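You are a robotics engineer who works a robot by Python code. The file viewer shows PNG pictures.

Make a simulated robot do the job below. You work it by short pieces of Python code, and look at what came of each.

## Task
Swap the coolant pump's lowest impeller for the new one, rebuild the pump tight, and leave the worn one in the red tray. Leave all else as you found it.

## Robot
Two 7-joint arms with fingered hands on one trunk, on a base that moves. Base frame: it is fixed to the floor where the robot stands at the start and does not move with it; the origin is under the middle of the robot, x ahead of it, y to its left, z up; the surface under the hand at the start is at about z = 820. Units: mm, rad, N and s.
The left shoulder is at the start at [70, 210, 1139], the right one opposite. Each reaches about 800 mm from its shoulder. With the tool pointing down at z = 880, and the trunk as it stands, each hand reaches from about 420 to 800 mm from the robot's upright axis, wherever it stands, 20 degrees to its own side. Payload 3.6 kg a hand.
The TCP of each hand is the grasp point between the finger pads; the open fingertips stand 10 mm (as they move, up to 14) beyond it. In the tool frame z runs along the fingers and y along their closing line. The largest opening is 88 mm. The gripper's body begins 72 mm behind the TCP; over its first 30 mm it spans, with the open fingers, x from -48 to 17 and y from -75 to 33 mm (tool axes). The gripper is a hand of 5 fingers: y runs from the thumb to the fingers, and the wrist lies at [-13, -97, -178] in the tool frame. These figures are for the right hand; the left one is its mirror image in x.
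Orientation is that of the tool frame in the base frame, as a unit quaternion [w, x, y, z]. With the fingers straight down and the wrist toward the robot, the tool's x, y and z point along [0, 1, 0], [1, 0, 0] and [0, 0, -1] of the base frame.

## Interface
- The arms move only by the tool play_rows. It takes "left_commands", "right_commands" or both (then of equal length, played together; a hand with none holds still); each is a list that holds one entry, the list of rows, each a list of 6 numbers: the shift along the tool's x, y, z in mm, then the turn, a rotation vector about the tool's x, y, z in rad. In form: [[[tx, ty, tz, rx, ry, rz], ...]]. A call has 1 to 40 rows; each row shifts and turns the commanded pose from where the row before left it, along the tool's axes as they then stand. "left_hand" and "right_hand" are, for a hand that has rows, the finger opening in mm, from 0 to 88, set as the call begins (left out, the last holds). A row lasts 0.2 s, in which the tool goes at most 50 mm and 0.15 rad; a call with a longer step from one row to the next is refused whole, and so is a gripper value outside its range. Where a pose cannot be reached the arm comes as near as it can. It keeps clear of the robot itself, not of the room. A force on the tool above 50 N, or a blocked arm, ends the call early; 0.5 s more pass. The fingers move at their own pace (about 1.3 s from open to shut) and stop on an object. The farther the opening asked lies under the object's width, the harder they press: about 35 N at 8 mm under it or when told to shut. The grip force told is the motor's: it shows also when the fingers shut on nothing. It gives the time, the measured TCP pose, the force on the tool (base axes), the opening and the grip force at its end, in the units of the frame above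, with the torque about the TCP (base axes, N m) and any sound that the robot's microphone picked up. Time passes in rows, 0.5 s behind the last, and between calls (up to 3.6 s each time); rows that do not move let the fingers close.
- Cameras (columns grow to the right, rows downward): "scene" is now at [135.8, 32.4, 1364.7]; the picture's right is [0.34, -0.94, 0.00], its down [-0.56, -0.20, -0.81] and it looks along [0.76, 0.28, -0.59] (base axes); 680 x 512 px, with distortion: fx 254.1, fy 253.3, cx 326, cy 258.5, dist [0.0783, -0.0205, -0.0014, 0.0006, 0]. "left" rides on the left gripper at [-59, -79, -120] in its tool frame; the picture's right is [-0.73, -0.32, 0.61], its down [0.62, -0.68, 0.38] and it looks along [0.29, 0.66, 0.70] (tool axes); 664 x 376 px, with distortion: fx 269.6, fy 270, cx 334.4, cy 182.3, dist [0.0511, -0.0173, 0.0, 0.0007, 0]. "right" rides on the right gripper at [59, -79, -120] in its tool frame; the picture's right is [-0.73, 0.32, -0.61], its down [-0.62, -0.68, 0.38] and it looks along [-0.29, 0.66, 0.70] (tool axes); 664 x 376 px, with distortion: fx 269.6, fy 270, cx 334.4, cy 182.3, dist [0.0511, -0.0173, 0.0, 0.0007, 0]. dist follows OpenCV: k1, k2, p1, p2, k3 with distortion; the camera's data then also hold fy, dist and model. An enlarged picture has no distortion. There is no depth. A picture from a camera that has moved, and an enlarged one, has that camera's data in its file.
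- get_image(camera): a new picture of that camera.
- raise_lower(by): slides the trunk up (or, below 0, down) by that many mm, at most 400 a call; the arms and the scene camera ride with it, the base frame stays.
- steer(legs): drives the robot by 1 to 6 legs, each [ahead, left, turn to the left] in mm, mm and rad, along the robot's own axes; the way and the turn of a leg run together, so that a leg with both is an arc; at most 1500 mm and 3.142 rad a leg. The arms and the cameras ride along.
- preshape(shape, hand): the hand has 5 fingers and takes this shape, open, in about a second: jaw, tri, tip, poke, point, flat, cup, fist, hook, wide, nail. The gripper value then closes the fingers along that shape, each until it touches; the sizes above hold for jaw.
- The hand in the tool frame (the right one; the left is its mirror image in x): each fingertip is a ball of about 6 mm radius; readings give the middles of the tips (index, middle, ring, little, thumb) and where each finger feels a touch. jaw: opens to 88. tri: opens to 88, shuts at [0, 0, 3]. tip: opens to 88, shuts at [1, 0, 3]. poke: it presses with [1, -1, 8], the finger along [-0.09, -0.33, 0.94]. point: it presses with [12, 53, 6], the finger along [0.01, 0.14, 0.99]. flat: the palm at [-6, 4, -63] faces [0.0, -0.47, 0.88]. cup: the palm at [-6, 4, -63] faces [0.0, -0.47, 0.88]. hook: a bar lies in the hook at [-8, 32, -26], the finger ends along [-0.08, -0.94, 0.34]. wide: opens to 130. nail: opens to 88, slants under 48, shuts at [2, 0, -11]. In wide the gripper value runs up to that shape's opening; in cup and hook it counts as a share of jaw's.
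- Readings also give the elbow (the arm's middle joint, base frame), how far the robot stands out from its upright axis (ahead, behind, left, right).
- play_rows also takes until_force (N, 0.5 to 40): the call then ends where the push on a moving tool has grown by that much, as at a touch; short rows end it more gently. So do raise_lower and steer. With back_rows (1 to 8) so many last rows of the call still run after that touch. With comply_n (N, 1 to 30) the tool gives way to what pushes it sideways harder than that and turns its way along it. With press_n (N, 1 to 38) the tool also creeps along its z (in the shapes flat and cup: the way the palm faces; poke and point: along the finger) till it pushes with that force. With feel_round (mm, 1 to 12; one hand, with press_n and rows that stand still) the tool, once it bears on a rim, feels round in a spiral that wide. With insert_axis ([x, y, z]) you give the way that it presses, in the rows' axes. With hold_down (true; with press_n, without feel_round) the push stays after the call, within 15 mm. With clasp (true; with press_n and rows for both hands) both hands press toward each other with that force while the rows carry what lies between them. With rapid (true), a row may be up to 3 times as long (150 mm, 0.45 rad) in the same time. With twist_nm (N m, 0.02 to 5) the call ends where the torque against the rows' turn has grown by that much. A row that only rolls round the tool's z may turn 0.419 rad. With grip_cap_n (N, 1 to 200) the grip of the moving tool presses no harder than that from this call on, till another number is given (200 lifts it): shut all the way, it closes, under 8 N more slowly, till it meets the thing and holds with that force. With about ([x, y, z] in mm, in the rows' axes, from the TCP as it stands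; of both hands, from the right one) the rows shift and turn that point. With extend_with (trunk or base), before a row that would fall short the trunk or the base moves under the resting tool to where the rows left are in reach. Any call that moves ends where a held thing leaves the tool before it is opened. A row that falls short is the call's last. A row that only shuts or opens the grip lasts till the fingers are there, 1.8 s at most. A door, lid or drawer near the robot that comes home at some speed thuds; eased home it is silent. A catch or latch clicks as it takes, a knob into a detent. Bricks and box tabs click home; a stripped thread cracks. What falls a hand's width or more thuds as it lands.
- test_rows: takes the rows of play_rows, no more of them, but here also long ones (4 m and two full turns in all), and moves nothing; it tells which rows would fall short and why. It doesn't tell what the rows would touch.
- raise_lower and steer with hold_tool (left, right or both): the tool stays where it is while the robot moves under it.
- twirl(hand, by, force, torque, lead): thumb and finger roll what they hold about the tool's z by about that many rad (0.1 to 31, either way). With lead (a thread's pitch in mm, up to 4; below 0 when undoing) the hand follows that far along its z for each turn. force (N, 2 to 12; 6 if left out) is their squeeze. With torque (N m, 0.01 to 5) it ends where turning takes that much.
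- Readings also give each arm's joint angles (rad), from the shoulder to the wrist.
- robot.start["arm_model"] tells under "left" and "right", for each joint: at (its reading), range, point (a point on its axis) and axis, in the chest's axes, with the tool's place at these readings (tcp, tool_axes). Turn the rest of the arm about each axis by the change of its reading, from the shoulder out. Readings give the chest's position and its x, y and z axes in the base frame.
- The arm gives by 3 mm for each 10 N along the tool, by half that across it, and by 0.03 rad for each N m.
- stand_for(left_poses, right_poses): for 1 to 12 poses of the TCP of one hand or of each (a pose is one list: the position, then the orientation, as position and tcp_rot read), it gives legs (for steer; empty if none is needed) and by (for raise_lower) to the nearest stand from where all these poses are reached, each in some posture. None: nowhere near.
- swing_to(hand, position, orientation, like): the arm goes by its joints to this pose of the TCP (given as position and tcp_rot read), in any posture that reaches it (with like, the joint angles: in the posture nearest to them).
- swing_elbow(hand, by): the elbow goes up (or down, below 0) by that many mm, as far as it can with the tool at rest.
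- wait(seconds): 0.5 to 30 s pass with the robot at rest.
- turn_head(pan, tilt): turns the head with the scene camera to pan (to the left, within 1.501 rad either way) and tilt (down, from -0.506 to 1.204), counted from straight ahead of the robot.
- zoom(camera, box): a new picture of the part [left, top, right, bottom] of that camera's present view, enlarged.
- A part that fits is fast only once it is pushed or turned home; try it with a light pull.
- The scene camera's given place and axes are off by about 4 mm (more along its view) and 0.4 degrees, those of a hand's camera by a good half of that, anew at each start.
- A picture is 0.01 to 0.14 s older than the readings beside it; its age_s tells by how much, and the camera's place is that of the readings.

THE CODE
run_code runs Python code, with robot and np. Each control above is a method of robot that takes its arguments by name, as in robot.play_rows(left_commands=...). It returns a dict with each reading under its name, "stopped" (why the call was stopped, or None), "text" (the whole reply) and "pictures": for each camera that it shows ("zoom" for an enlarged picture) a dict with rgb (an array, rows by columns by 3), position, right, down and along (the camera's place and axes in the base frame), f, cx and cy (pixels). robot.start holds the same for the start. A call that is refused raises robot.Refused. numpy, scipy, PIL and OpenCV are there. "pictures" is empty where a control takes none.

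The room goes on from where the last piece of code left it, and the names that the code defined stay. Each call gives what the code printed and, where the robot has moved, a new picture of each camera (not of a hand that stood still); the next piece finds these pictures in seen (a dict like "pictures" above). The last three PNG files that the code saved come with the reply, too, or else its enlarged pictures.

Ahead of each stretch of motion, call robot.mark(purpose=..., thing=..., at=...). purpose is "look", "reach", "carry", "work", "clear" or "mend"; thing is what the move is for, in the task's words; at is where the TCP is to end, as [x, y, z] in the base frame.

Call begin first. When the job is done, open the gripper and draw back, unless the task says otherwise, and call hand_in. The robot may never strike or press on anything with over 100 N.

Request:
begin()

```text
The code runs in /workdir/runs/start0.
time: 0.0
left_position: [355.9, 444.5, 1135.5]
left_tcp_rot: [0.0, 0.708, 0.706, -0.002]
left_force: [-0.2, 0.7, 0.1]
left_torque: [-0.03, 0.02, 0.02]
left_grip_width: 87.7
left_finger_force: 0.1
left_shape: jaw
left_fingertips: [[-4.9, 48.8, 1.4], [9.2, 50.5, 2.9], [23.1, 50.1, 0.4], [35.5, 47.9, -16.3], [0.0, -50.8, 1.2]]
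left_joint angles: [0.815, 2.18, -0.534, 2.075, 2.005, -1.04, 0.166]
left_elbow: [-31.2, 471.5, 1269.0]
right_position: [582.4, 42.0, 1118.9]
right_tcp_rot: [0.001, 0.708, 0.706, -0.001]
right_force: [-0.2, -0.7, 0.3]
right_torque: [0.0, 0.03, 0.01]
right_grip_width: 87.7
right_finger_force: 0.1
right_shape: jaw
right_fingertips: [[4.7, 48.9, 2.2], [-9.1, 49.9, 2.4], [-22.8, 50.3, 0.3], [-36.1, 48.4, -15.9], [0.0, -49.4, 0.8]]
right_joint angles: [1.993, 0.161, -1.651, 1.353, 1.377, -1.412, 1.218]
right_elbow: [349.6, -230.6, 1265.4]
trunk travel left (down, up): [-675.0, 265.0]
robot x, y, heading: [-2.6, -4.0, 0.003]
stands out: [647.0, 267.0, 542.0, 293.0]
chest position: [1.7, 2.6, 1138.4]
chest axes: [[1.0, 0.0, -0.002], [0.0, 1.0, -0.0016], [0.002, 0.0016, 1.0]]
head pan, tilt: [0.349, 0.632]
at 0 s; pictures: scene, right, left
```

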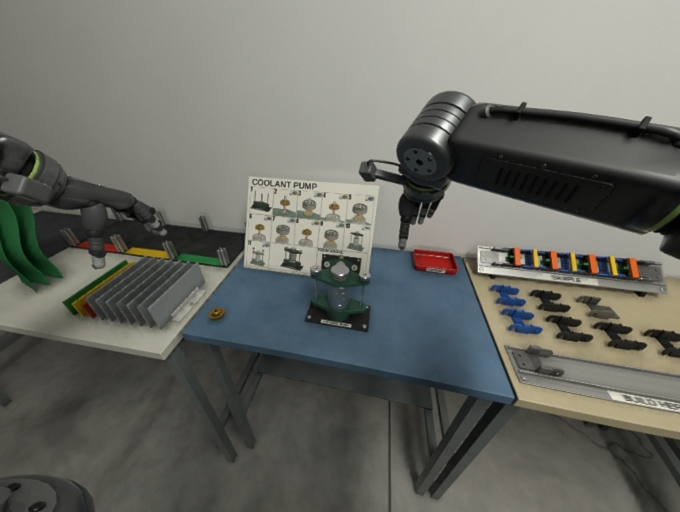

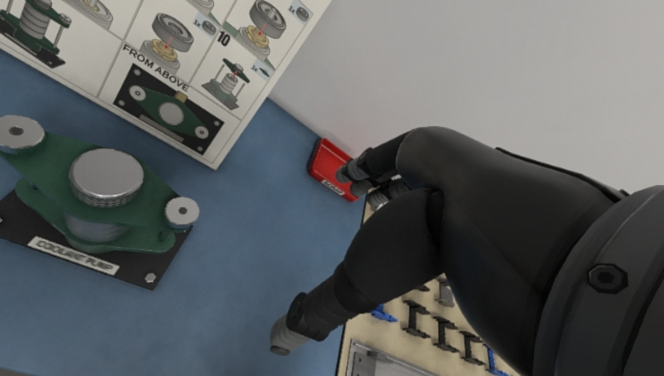

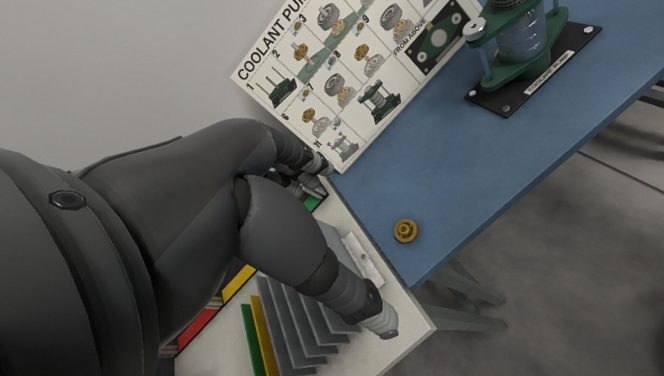

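```python
from PIL import Image
import json
def save(p,name,scale=1):
    im=Image.fromarray(p['rgb'])
    if scale!=1: im=im.resize((int(im.width*scale),int(im.height*scale)),Image.LANCZOS)
    im.save(name)
z=robot.zoom(camera='scene',box=[235,165,390,290]); save(z['pictures']['zoom'],'a.png',1.6)
z2=robot.zoom(camera='scene',box=[290,245,390,340]); save(z2['pictures']['zoom'],'b.png',1.6)
print(z['text']); print({k:(v if k!='rgb' else v.shape) for k,v in z['pictures']['zoom'].items()})
print(robot.start.keys())
print(robot.start['arm_model'])
```

```text
4.13 times; it has an f, cx and cy of its own
{'position': array([ 135.8,   32.4, 1364.7]), 'right': array([ 3.423e-01, -9.396e-01,  8.000e-04]), 'down': array([-0.557 , -0.2036, -0.8052]), 'along': array([ 0.7567,  0.2752, -0.5931]), 'f': 1049.3, 'cx': 394.7, 'cy': 382.8, 'age_s': 0.013, 'rgb': (513, 680, 3)}
dict_keys(['stopped', 'text', 'time', 'left_position', 'left_tcp_rot', 'left_force', 'left_torque', 'left_grip_width', 'left_finger_force', 'left_shape', 'left_fingertips', 'left_joint angles', 'left_elbow', 'right_position', 'right_tcp_rot', 'right_force', 'right_torque', 'right_grip_width', 'right_finger_force', 'right_shape', 'right_fingertips', 'right_joint angles', 'right_elbow', 'trunk travel left (down, up)', 'robot x, y, heading', 'stands out', 'chest position', 'chest axes', 'head pan, tilt', 'pictures', 'arm_model'])
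{'left': {'at': [0.8142, 2.17904, -0.53372, 2.07485, 2.00608, -1.03934, 0.16528], 'range': [[-1.15192, 2.96706], [-0.40143, 2.56563], [-2.56563, 2.56563], [0.03491, 2.51327], [-2.86234, 2.86234], [-1.41372, 1.41372], [-3.00197, 3.00197]], 'point': [[67.7, 140.5, 0.5], [67.7, 208.5, 0.6], [29.4, 283.9, 36.8], [-34.0, 468.5, 131.0], [59.6, 480.2, 156.1], [254.4, 452.1, 177.8], [287.7, 452.2, 134.0]], 'axis': [[0.0, -1.0, -0.0016], [0.6849, -0.0012, 0.7286], [0.4164, -0.82, -0.3927], [0.1663, 0.4934, -0.8538], [-0.9838, 0.1419, -0.1097], [-0.1309, -0.9862, -0.1015], [-0.6042, -0.0018, 0.7968]], 'slides': [False, False, False, False, False, False, False], 'tcp': [351.8, 439.9, 0.2], 'tool_axes': [[-0.0001, 1.0, 0.0022], [1.0, 0.0001, 0.003], [0.003, 0.0022, -1.0]]}, 'right': {'at': [1.99317, 0.16074, -1.65161, 1.35263, 1.37706, -1.4111, 1.21737], 'range': [[-1.15192, 2.96706], [-0.40143, 2.56563], [-2.56563, 2.56563], [0.03491, 2.51327], [-2.86234, 2.86234], [-1.41372, 1.41372], [-3.00197, 3.00197]], 'point': [[67.7, -144.2, 0.1], [67.7, -212.1, -0.1], [150.5, -226.9, 37.3], [348.9, -232.8, 124.3], [407.7, -157.3, 143.6], [480.8, 26.0, 159.8], [514.1, 26.1, 115.9]], 'axis': [[0.0, -1.0, -0.0016], [0.4117, 0.0015, -0.9113], [0.8996, -0.1608, 0.4061], [-0.3986, 0.0782, 0.9138], [0.3692, 0.9257, 0.0818], [0.7471, -0.348, 0.5663], [0.6044, 0.0011, -0.7967]], 'slides': [False, False, False, False, False, False, False], 'tcp': [578.3, 38.9, -17.7], 'tool_axes': [[0.001, 1.0, 0.0022], [1.0, -0.001, 0.0032], [0.0033, 0.0022, -1.0]]}}
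at 0 s; pictures: a.png, b.png
```

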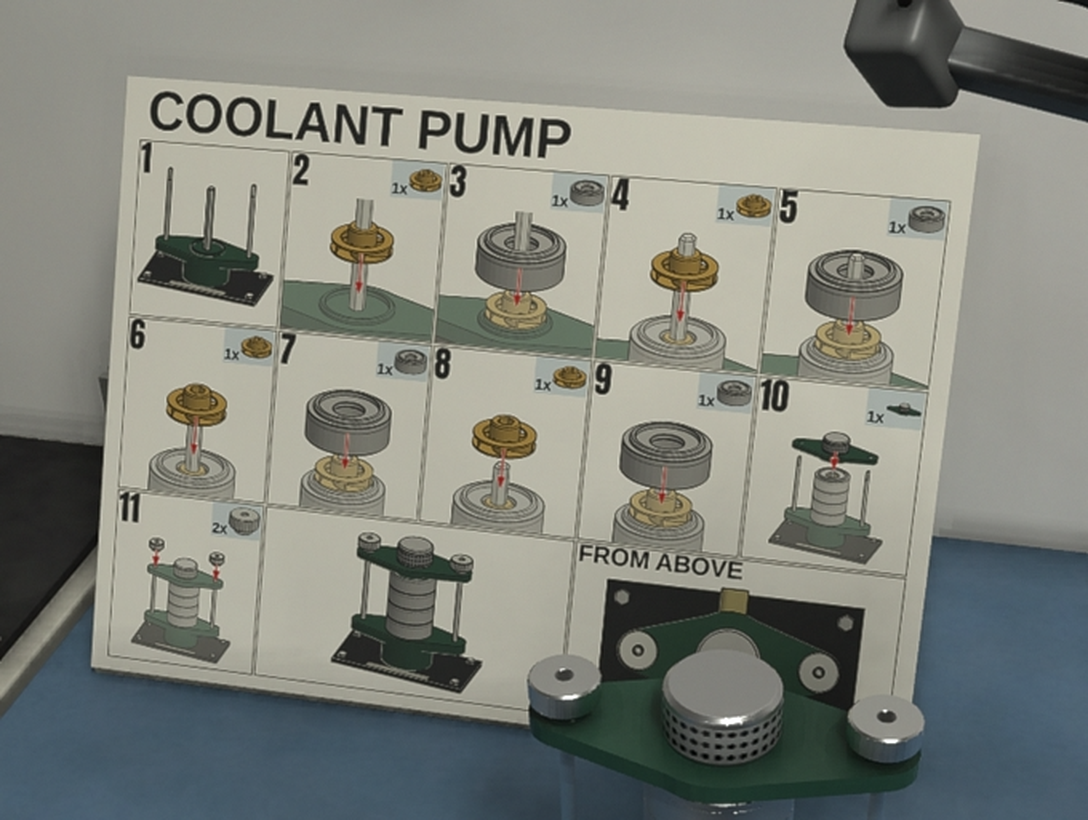

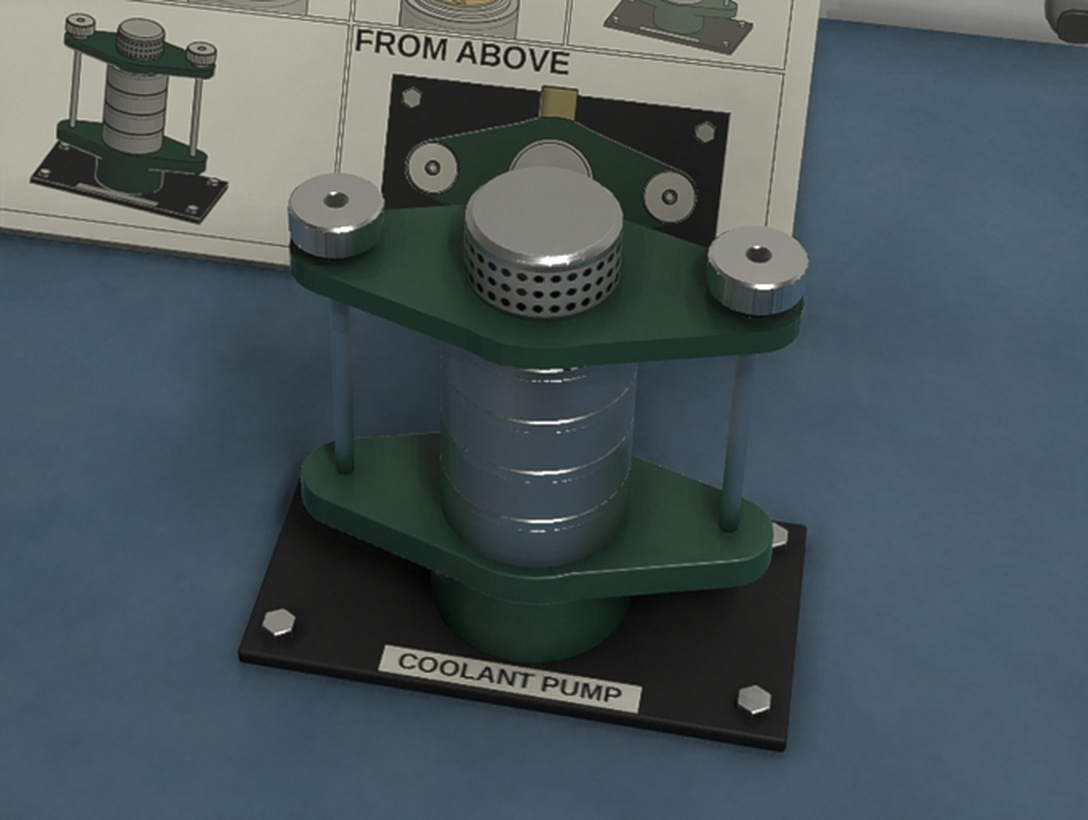

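```python
z=robot.zoom(camera='scene',box=[243,183,323,243]); save(z['pictures']['zoom'],'a.png',1.8)
z=robot.zoom(camera='scene',box=[303,186,383,246]); save(z['pictures']['zoom'],'b.png',1.8)
z=robot.zoom(camera='scene',box=[190,294,244,334]); save(z['pictures']['zoom'],'c.png',1.2)
```

```text
at 0 s; pictures: a.png, b.png, c.png
```

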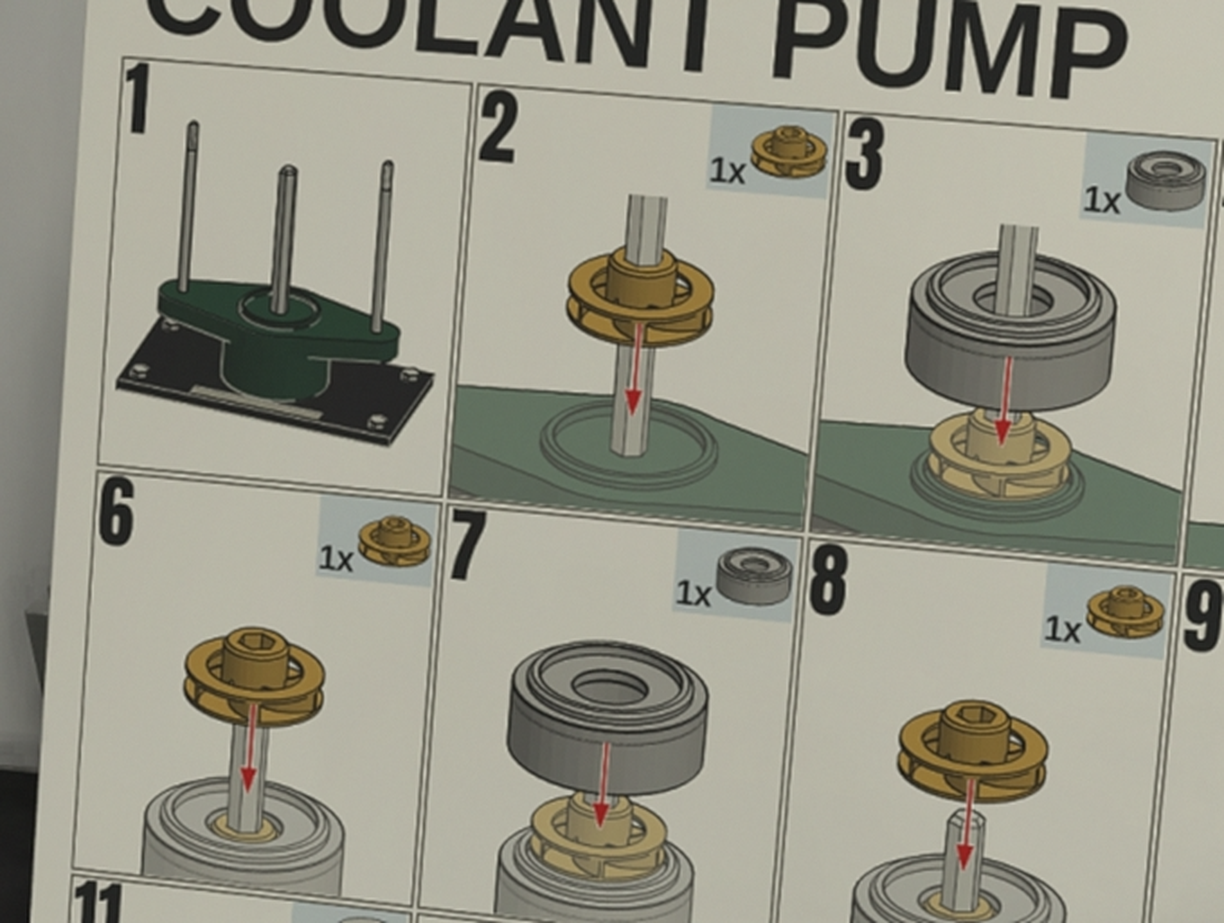

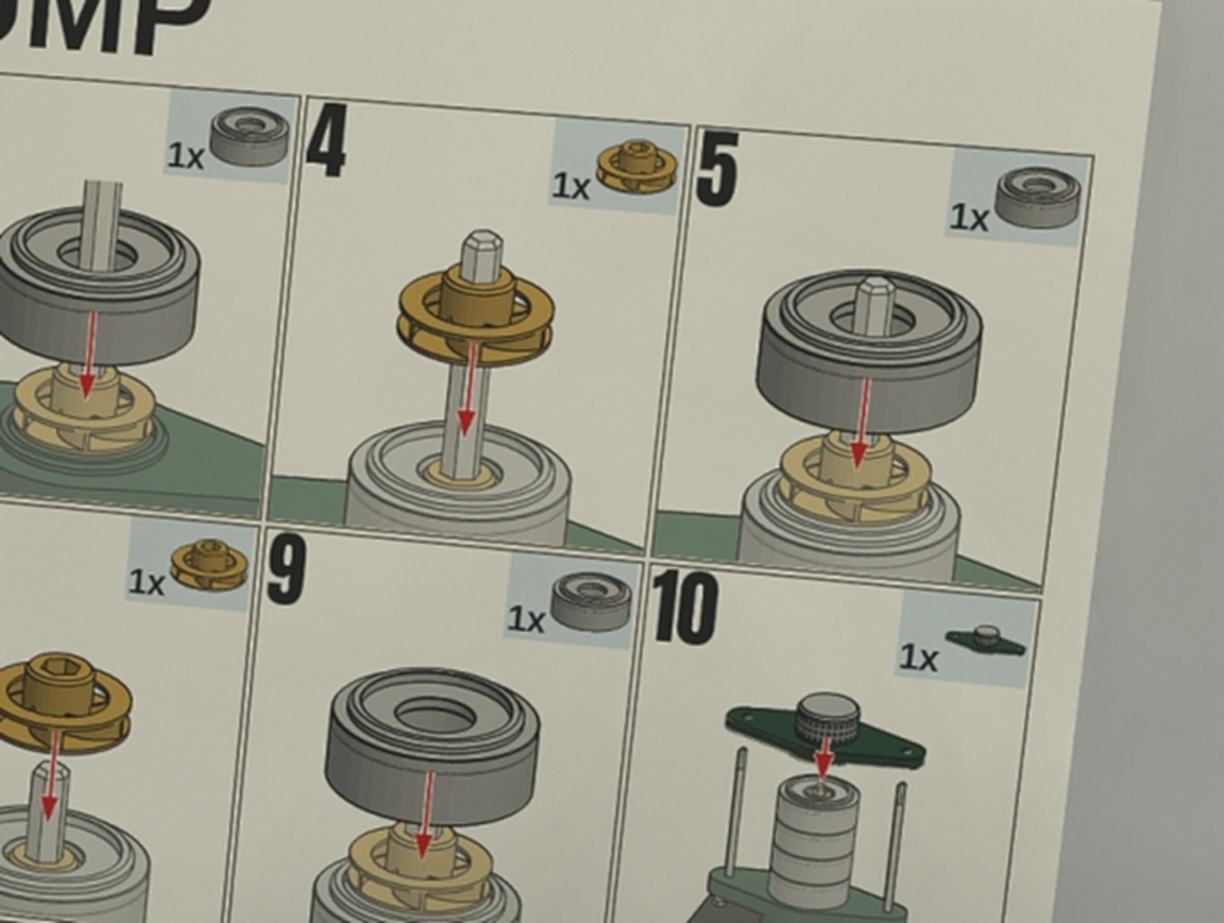

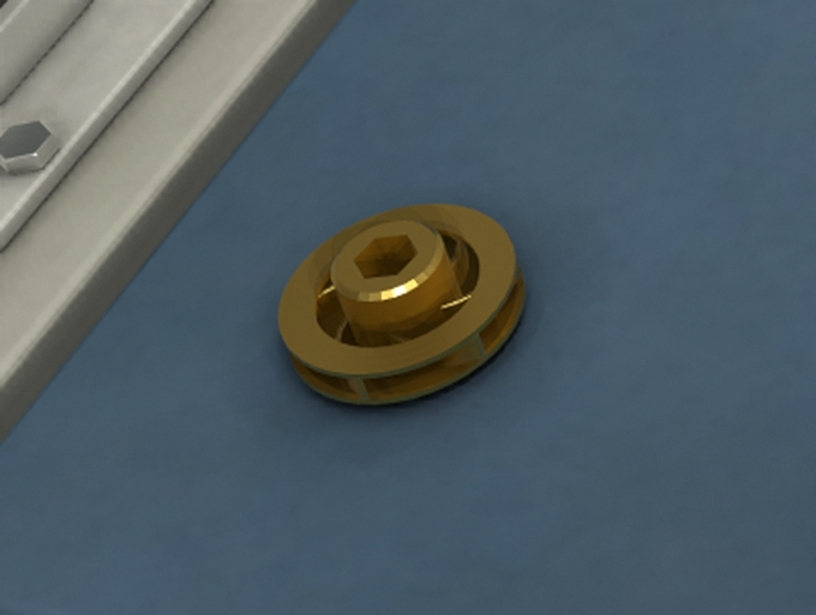

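```python
z=robot.zoom(camera='right',box=[0,90,230,300]); zr=z['pictures']['zoom']; save(zr,'a.png',1.6)
z=robot.zoom(camera='left',box=[365,200,445,260]); zl=z['pictures']['zoom']; save(zl,'b.png',1.4)
z=robot.zoom(camera='left',box=[440,0,620,130]); zl2=z['pictures']['zoom']; save(zl2,'c.png',1.6)
for q in (zr,zl,zl2): print({k:(v if k!='rgb' else v.shape) for k,v in q.items()})
print({k:(v if k!='rgb' else v.shape) for k,v in robot.start['pictures']['scene'].items()})
```

```text
{'position': array([ 503. ,  101.5, 1240.1]), 'right': array([ 0.3224, -0.7255,  0.608 ]), 'down': array([-0.6828, -0.6231, -0.3815]), 'along': array([ 0.6556, -0.2921, -0.6963]), 'f': 490.7, 'cx': 611.1, 'cy': 165.7, 'age_s': 0.021, 'rgb': (377, 664, 3)}
{'position': array([ 277.4,  383.8, 1256.5]), 'right': array([-0.3244, -0.7261, -0.6061]), 'down': array([-0.6823,  0.6235, -0.3818]), 'along': array([ 0.6551,  0.2898, -0.6977]), 'f': 1700.1, 'cx': -109.7, 'cy': -110.6, 'age_s': 0.045, 'rgb': (377, 664, 3)}
{'position': array([ 277.4,  383.8, 1256.5]), 'right': array([-0.3244, -0.7261, -0.6061]), 'down': array([-0.6823,  0.6235, -0.3818]), 'along': array([ 0.6551,  0.2898, -0.6977]), 'f': 797.8, 'cx': -227.9, 'cy': 525.7, 'age_s': 0.045, 'rgb': (377, 664, 3)}
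{'position': array([ 135.8,   32.4, 1364.7]), 'right': array([ 3.423e-01, -9.396e-01,  8.000e-04]), 'down': array([-0.557 , -0.2036, -0.8052]), 'along': array([ 0.7567,  0.2752, -0.5931]), 'f': 254.1, 'cx': 326.0, 'cy': 258.5, 'fy': 253.3, 'dist': array([ 0.0783, -0.0205, -0.0014,  0.0006,  0.    ]), 'model': 'radial', 'age_s': 0.013, 'rgb': (512, 680, 3)}
at 0 s; pictures: a.png, b.png, c.png
```

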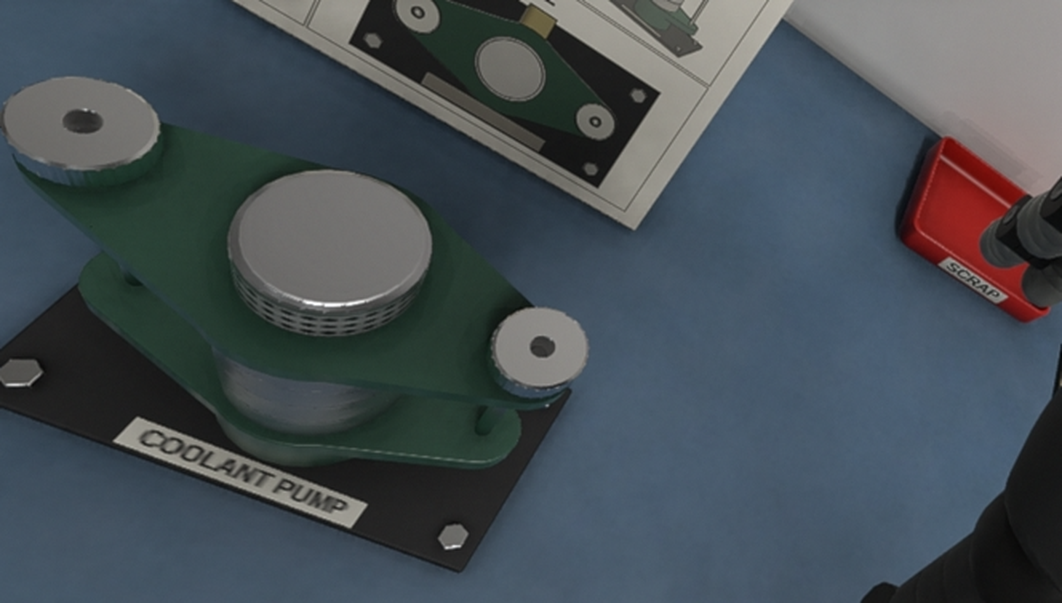

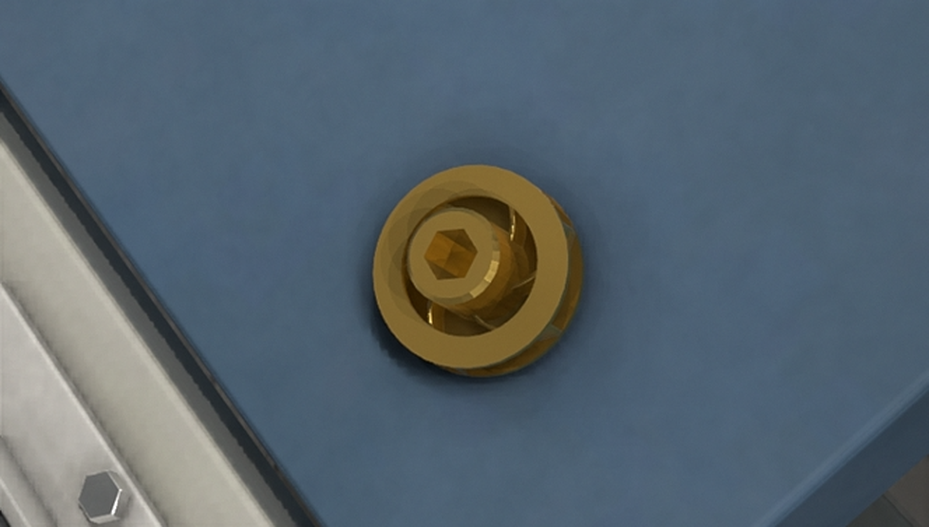

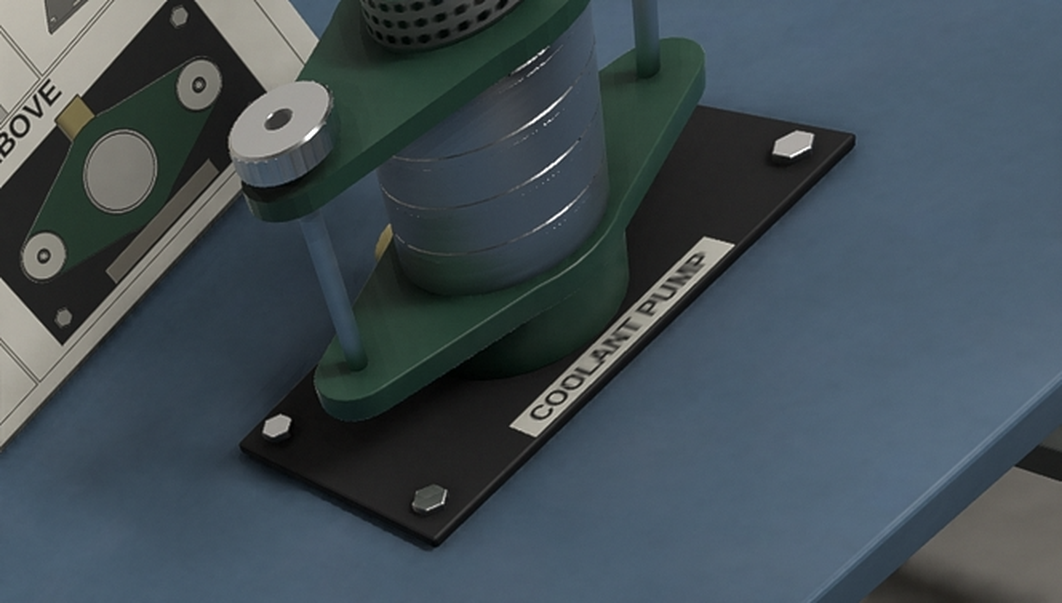

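```python
import cv2
from scipy.spatial.transform import Rotation as Rot
np.set_printoptions(precision=2,suppress=True,linewidth=160)
def ray(p,u,v,s=1):
    # pixel in saved picture with scale s
    u=(u+0.5)/s-0.5; v=(v+0.5)/s-0.5
    if 'dist' in p:
        K=np.array([[p['f'],0,p['cx']],[0,p.get('fy',p['f']),p['cy']],[0,0,1]])
        x,y=cv2.undistortPoints(np.array([[[u,v]]],float),K,np.array(p['dist']))[0,0]
    else:
        x=(u-p['cx'])/p['f']; y=(v-p['cy'])/p['f']
    d=x*np.array(p['right'])+y*np.array(p['down'])+np.array(p['along'])
    return np.array(p['position'],float),d/np.linalg.norm(d)
def tri(*rays):
    A=np.zeros((3,3));b=np.zeros(3)
    for o,d in rays:
        M=np.eye(3)-np.outer(d,d);A+=M;b+=M@o
    P=np.linalg.solve(A,b)
    return P,np.array([np.linalg.norm((np.eye(3)-np.outer(d,d))@(P-o)) for o,d in rays])
def onz(r,z):
    o,d=r; return o+d*(z-o[2])/d[2]
def proj(p,P,s=1):
    P=np.atleast_2d(np.array(P,float))-np.array(p['position'])
    x=P@np.array(p['right']);y=P@np.array(p['down']);z=P@np.array(p['along'])
    x=x/z;y=y/z
    if 'dist' in p:
        k1,k2,p1,p2,k3=p['dist'];r2=x*x+y*y
        f=1+k1*r2+k2*r2*r2+k3*r2**3
        x,y=x*f+2*p1*x*y+p2*(r2+2*x*x),y*f+p1*(r2+2*y*y)+2*p2*x*y
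    u=p['f']*x+p['cx'];v=p.get('fy',p['f'])*y+p['cy']
    return np.c_[(u+0.5)*s-0.5,(v+0.5)*s-0.5]
zs=z2['pictures']['zoom']
print('nutL',tri(ray(zs,336,200,1.6),ray(zr,82,121,1.6),ray(zl2,279,120,1.6)))
print('nutR',tri(ray(zs,759,254,1.6),ray(zr,542,346,1.6)))
print('cap',tri(ray(zs,544,214,1.6),ray(zr,330,237,1.6)))
print('boltFL',tri(ray(zs,279,621,1.6),ray(zr,20,371,1.6),ray(zl2,429,496,1.6)))
print('boltFR',tri(ray(zs,754,698,1.6),ray(zr,453,535,1.6),ray(zl2,793,144,1.6)))
print('rodL base',tri(ray(zs,345,468,1.6),ray(zl2,356,362,1.6)))
print('rodR base',tri(ray(zs,729,526,1.6),ray(zl2,648,70,1.6),ray(zr,485,428,1.6)))
print('plate corner FL',tri(ray(zs,239,655,1.6),ray(zl2,436,541,1.6)))
print('plate corner FR',tri(ray(zs,786,745,1.6),ray(zl2,855,135,1.6),ray(zr,460,570,1.6)))
zi=robot.zoom(camera='scene',box=[190,294,244,334])['pictures']['zoom']
print('imp hub top',tri(ray(zi,386,256,1.2),ray(zl,450,254,1.4)))
print('imp shroud top',tri(ray(zi,398,288,1.2),ray(zl,472,266,1.4)))
```

```text
nutL (array([588.38, 229.  , 974.87]), array([5.2 , 3.91, 2.83]))
nutR (array([604.1 , 109.03, 975.11]), array([4.12, 4.12]))
cap (array([592.84, 168.09, 983.06]), array([4.72, 4.72]))
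boltFL (array([552.66, 237.64, 832.13]), array([5.69, 4.46, 3.8 ]))
boltFR (array([574.85,  91.3 , 829.93]), array([5.18, 4.77, 3.86]))
rodL base (array([598.79, 227.03, 858.05]), array([1.84, 1.84]))
rodR base (array([607.26, 109.59, 865.67]), array([4.92, 3.83, 4.5 ]))
plate corner FL (array([549.64, 244.63, 814.72]), array([1.36, 1.36]))
plate corner FR (array([565.95,  79.3 , 824.6 ]), array([5.6 , 4.24, 5.19]))
imp hub top (array([489.76, 483.48, 827.45]), array([0.81, 0.81]))
imp shroud top (array([488.99, 482.73, 819.79]), array([0.61, 0.61]))
at 0 s; pictures: 010_zoom.png
```

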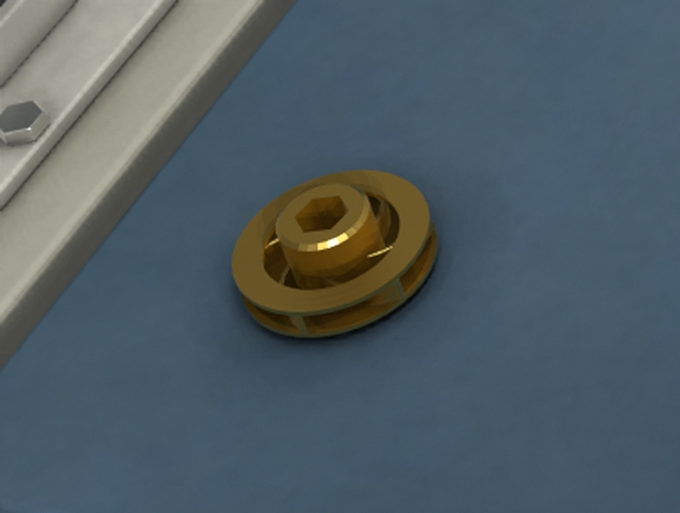

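```python
sc=robot.start['pictures']['scene']
for n,(u,v) in dict(tFL=(183,334),tFR=(514,398),tBR=(462,256),cardL=(244,268),cardR=(368,284),trayFL=(414,270),trayFR=(457,274),trayBL=(412,253),trayBR=(452,256)).items():
    print(n,onz(ray(sc,u,v),815))
z=robot.zoom(camera='scene',box=[395,235,475,295]); zt=z['pictures']['zoom']; save(zt,'a.png',1.4)
z=robot.zoom(camera='scene',box=[0,150,190,290]); zh=z['pictures']['zoom']; save(zh,'b.png',1.6)
z=robot.zoom(camera='scene',box=[345,140,485,260]); zh2=z['pictures']['zoom']; save(zh2,'c.png',1.6)
```

```text
tFL [405.79 518.18 815.  ]
tFR [ 516.96 -235.31  815.  ]
tBR [1020.02 -170.01  815.  ]
cardL [687.94 533.76 815.  ]
cardR [753.47 113.89 815.  ]
trayFL [877.53 -16.8  815.  ]
trayFR [ 903.91 -149.45  815.  ]
trayBL [979.39  -1.54 815.  ]
trayBR [1008.12 -137.09  815.  ]
at 0 s; pictures: a.png, b.png, c.png
```

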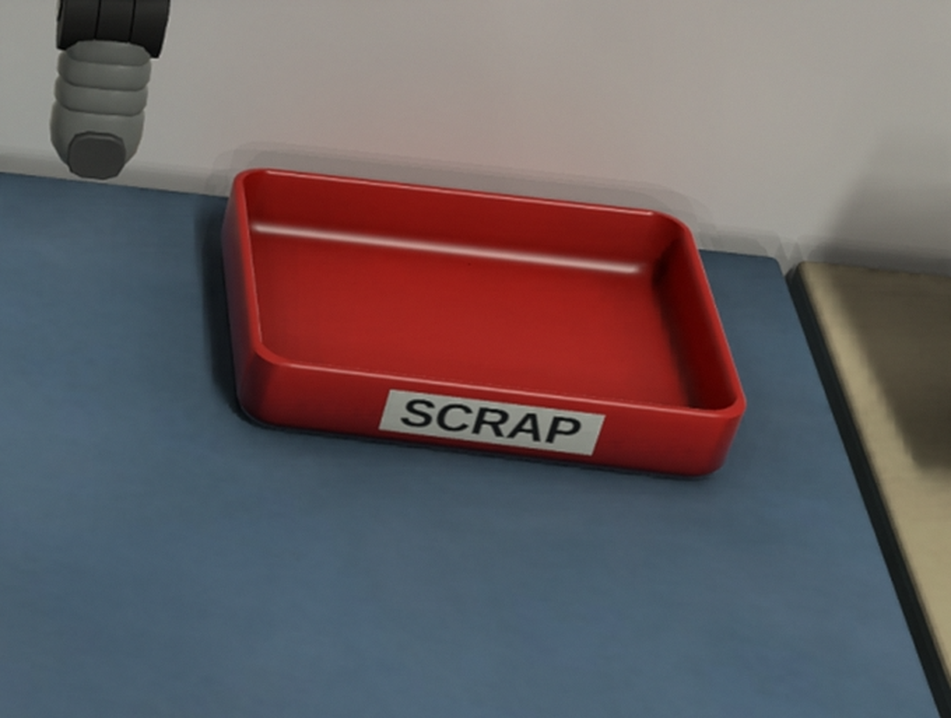

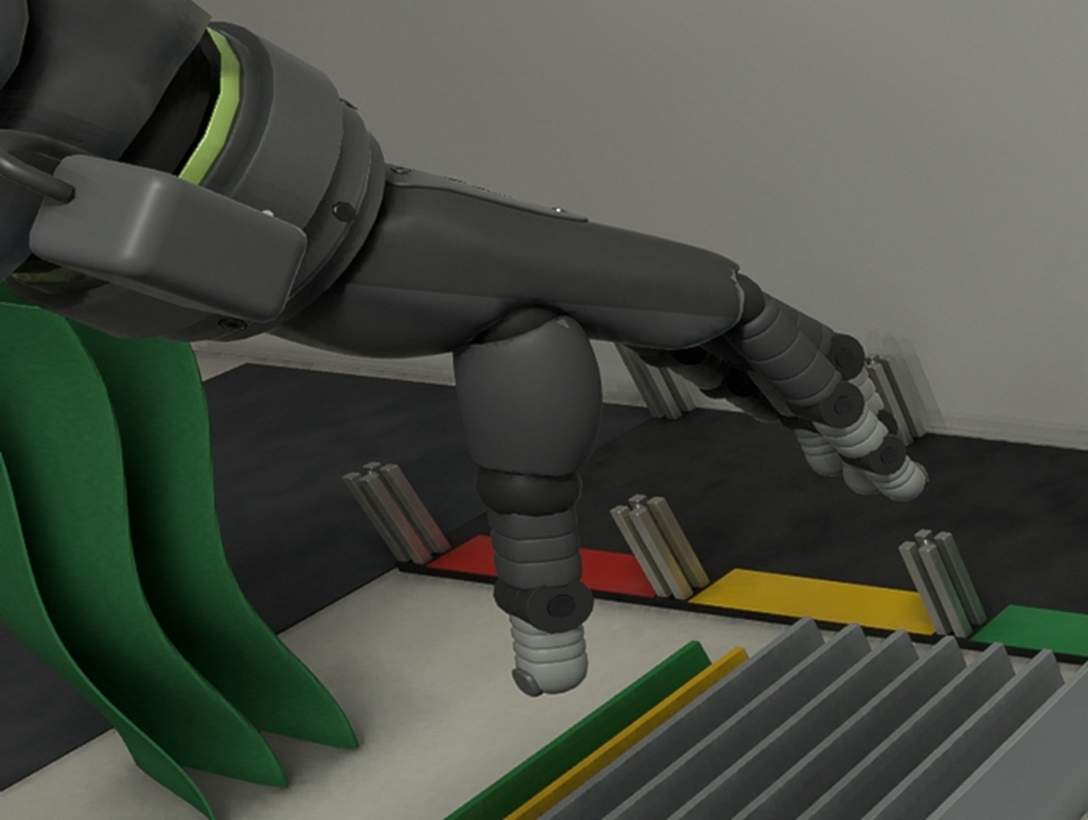

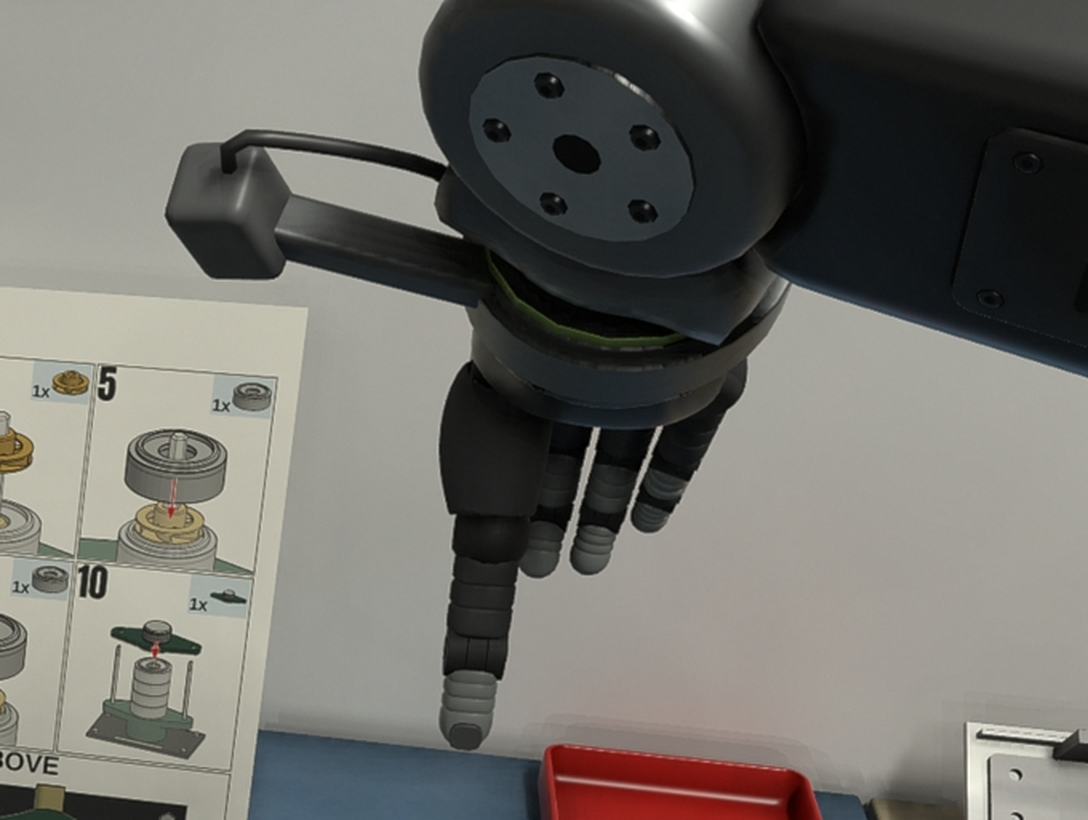

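```python
def Z(cam,box):
    return robot.zoom(camera=cam,box=[float(b) for b in box])['pictures']['zoom']
def ZP(cam,P,half=None,pic=None):
    pic=pic or robot.get_image(camera=cam)['pictures'][cam]
    u,v=proj(pic,P)[0]
    H,W=pic['rgb'].shape[:2]
    hw=half or W/12; hh=hw*H/W
    u=np.clip(u,hw,W-hw);v=np.clip(v,hh,H-hh)
    return Z(cam,[u-hw,v-hh,u+hw,v+hh])
from PIL import ImageDraw
def crop(p,box,s,name,grid=None,pts=None,lines=None):
    im=Image.fromarray(p['rgb']).crop(box).resize((int((box[2]-box[0])*s),int((box[3]-box[1])*s)),Image.BICUBIC)
    d=ImageDraw.Draw(im)
    T=lambda q:((q[0]-box[0]+0.5)*s-0.5,(q[1]-box[1]+0.5)*s-0.5)
    if lines:
        for L,c in lines:
            for q in proj(p,L):
                x,y=T(q); d.point((x,y),fill=c); d.point((x+1,y),fill=c)
    if pts is not None:
        for q in proj(p,pts):
            x,y=T(q); d.line((x-5,y,x+5,y),fill='red'); d.line((x,y-5,x,y+5),fill='red')
    im.save(name); return im
def circ(c,r,n=120,R=None):
    t=np.linspace(0,2*np.pi,n,endpoint=False)
    q=np.c_[r*np.cos(t),r*np.sin(t),0*t]
    if R is not None: q=q@R.T
    return np.array(c)+q
s0=ZP('scene',[595,168,900],half=52); print(s0['f'])
save(s0,'a.png',2)
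z=Z('scene',[243,230,313,283]); save(z,'b.png',2)
r0=Z('right',[0,100,210,219]); save(r0,'c.png',2)
```

```text
1668.1
at 0 s; pictures: a.png, b.png, c.png
```

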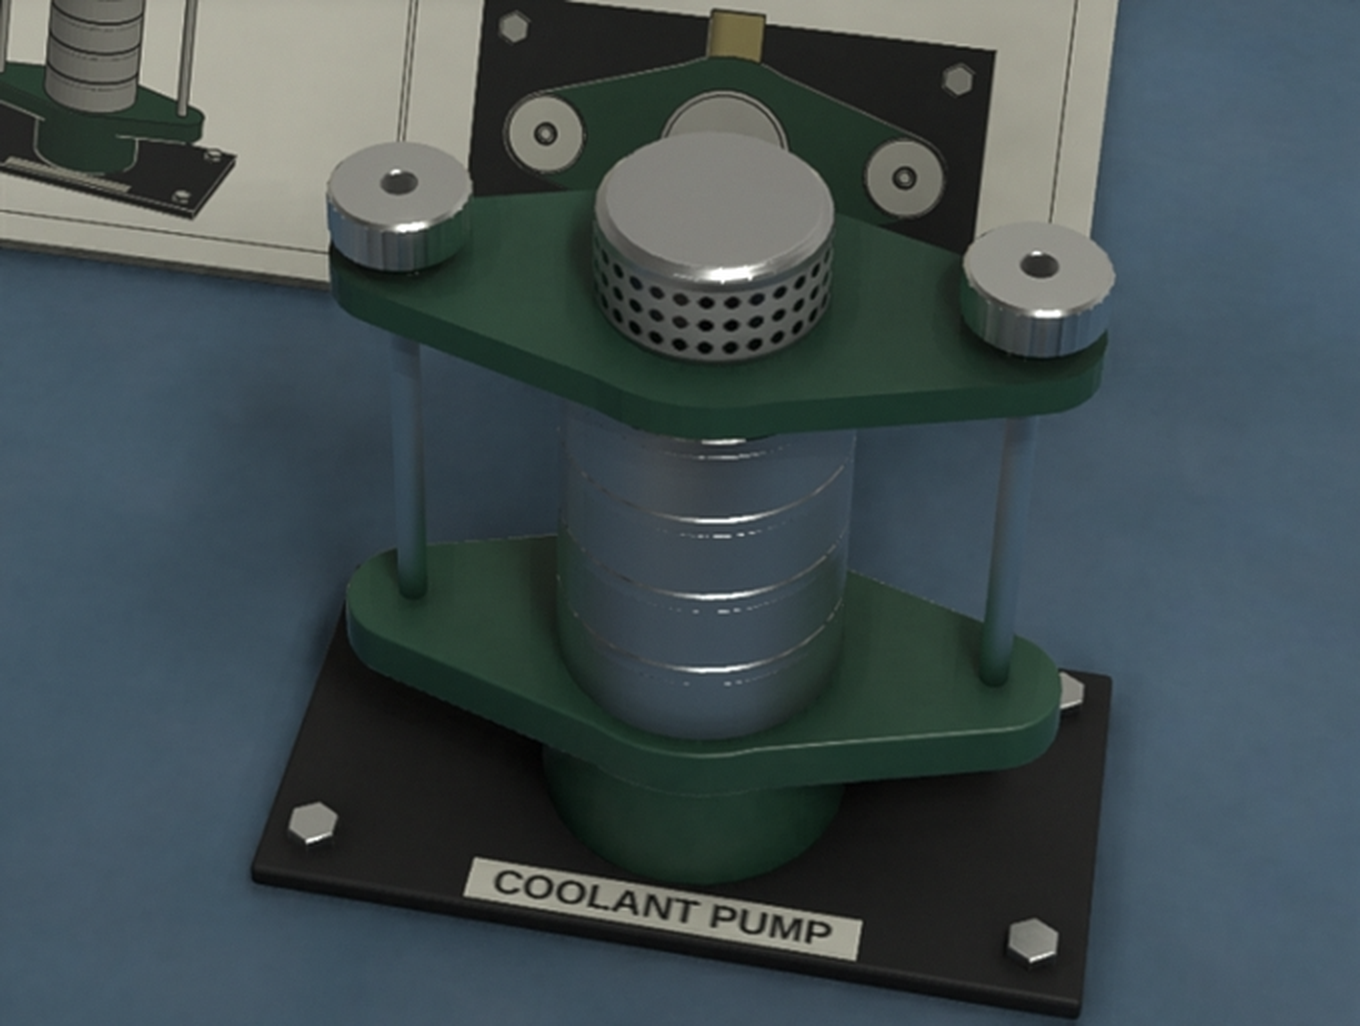

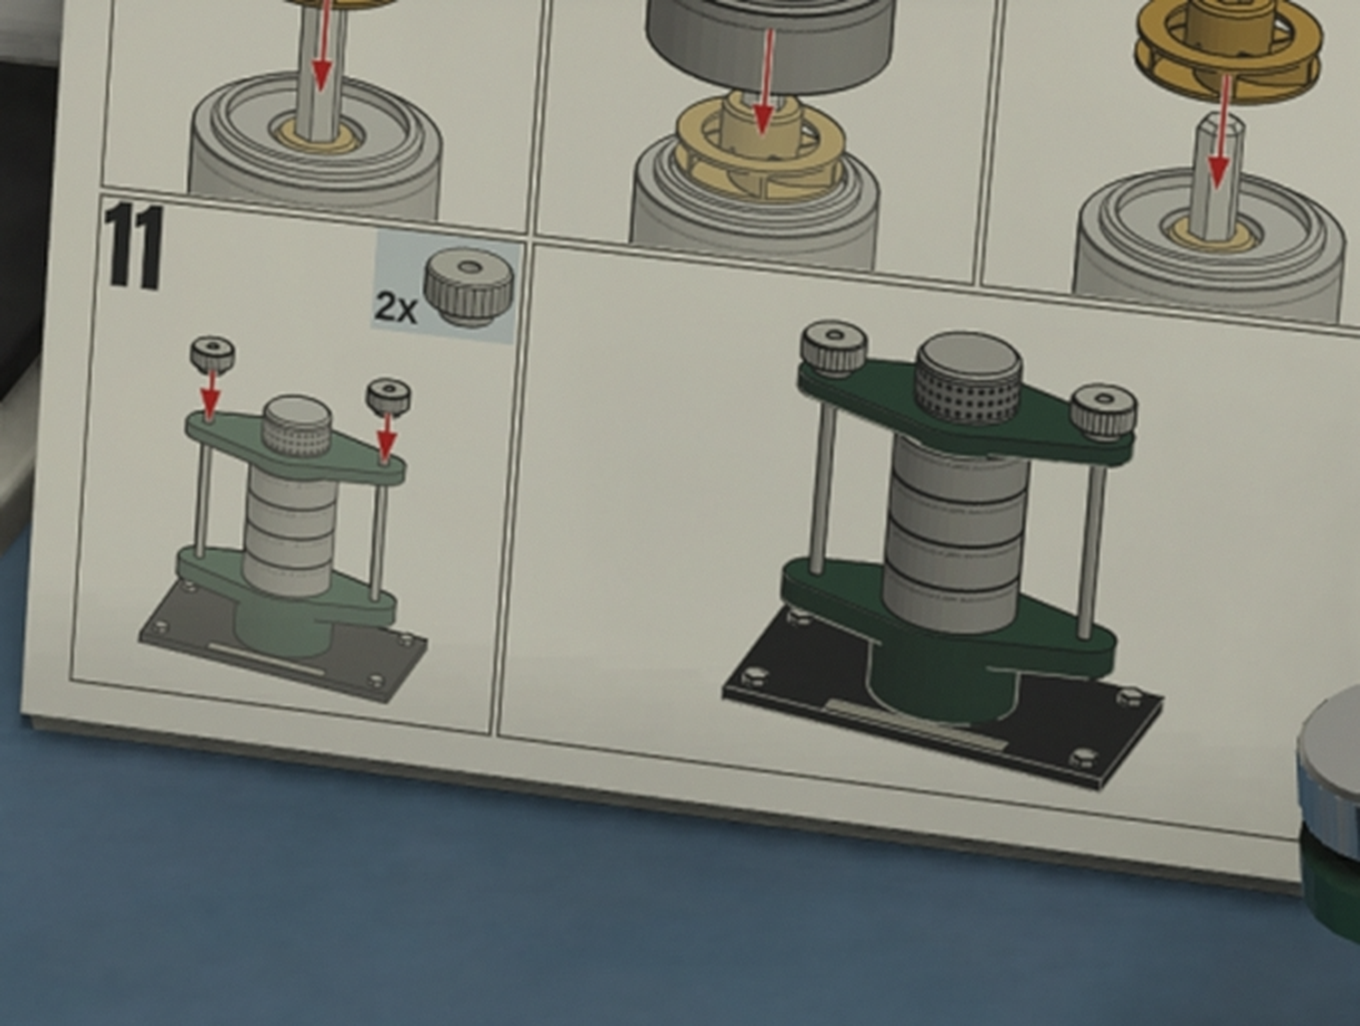

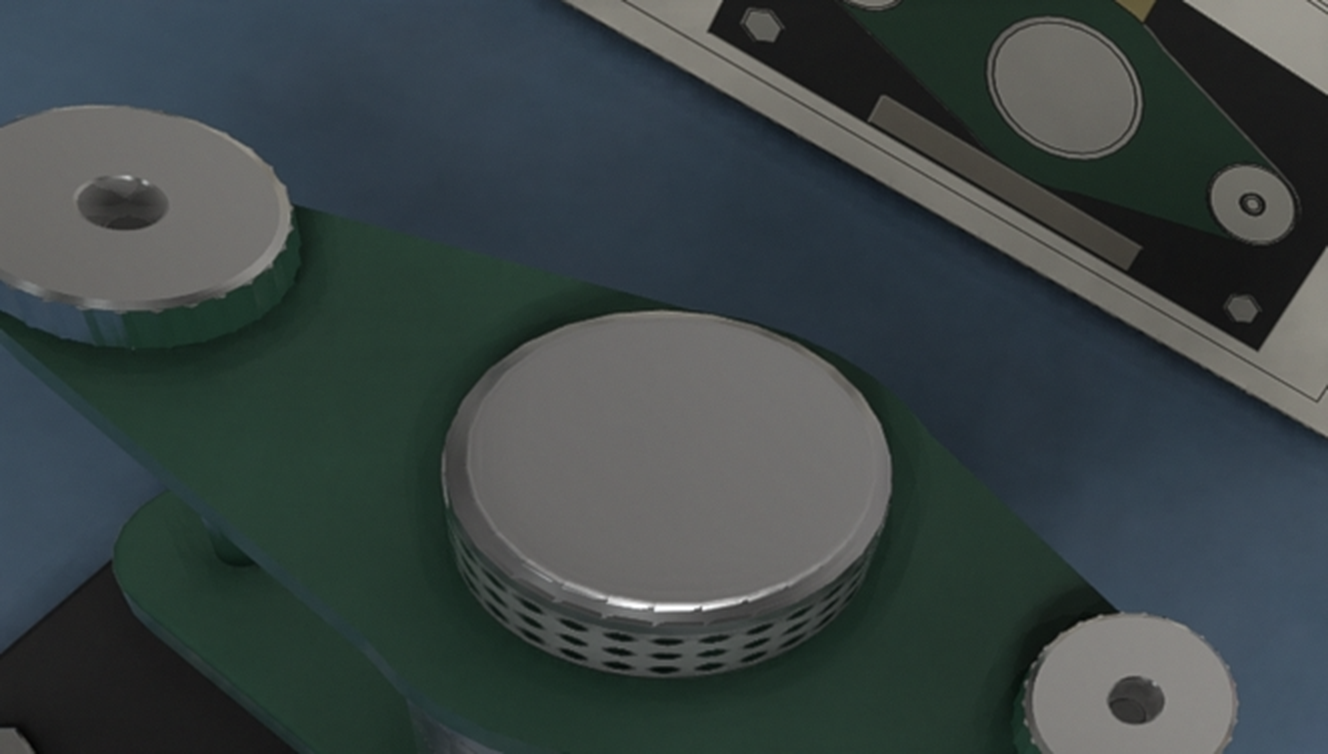

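```python
def Rq(q): return Rot.from_quat([q[1],q[2],q[3],q[0]]).as_matrix()
def qR(R):
    q=Rot.from_matrix(R).as_quat(); return [float(q[3]),float(q[0]),float(q[1]),float(q[2])]
st=robot.start
def tips(st,h):
    return np.array(st[h+'_position'])+np.array(st[h+'_fingertips'])@Rq(st[h+'_tcp_rot']).T
def sphere_outline(p,c,r):
    d=np.array(c)-p['position'];d/=np.linalg.norm(d)
    a=np.cross(d,[0,0,1.]);a/=np.linalg.norm(a);b=np.cross(d,a)
    return circ(c,r,60,np.c_[a,b,d])
ims=[]
tipz={}
for cam,h,i in [('scene','left',4),('scene','left',0),('scene','right',4),('left','left',4),('right','right',4),('right','right',0)]:
    T=tips(st,h)
    p=ZP(cam,T[i],pic=st['pictures'][cam]); tipz[(cam,h,i)]=p
    u,v=proj(p,T[i])[0]
    w=100 if cam=='scene' else 150
    box=(int(u-w),int(v-w),int(u+w),int(v+w))
    print(cam,h,i,u,v,box)
    ims.append(crop(p,box,450/(2*w),'t.png',pts=T,lines=[(sphere_outline(p,t,6),'yellow') for t in T]))
M=Image.new('RGB',(1350,900))
for k,im in enumerate(ims): M.paste(im,((k%3)*450,(k//3)*450))
M.save('a.png')
import os; os.remove('t.png')
```

```text
scene left 4 335.31127058915513 256.6146669870221 (235, 156, 435, 356)
scene left 0 333.4628115314192 258.1817132033098 (233, 158, 433, 358)
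scene right 4 344.5138193745024 256.6716715845242 (244, 156, 444, 356)
left left 4 332.0441950619226 190.27327282375438 (182, 40, 482, 340)
right right 4 331.4208400815041 190.29071112178485 (181, 40, 481, 340)
right right 0 332.46540020551356 188.27374422829266 (182, 38, 482, 338)
at 0 s; pictures: a.png
```

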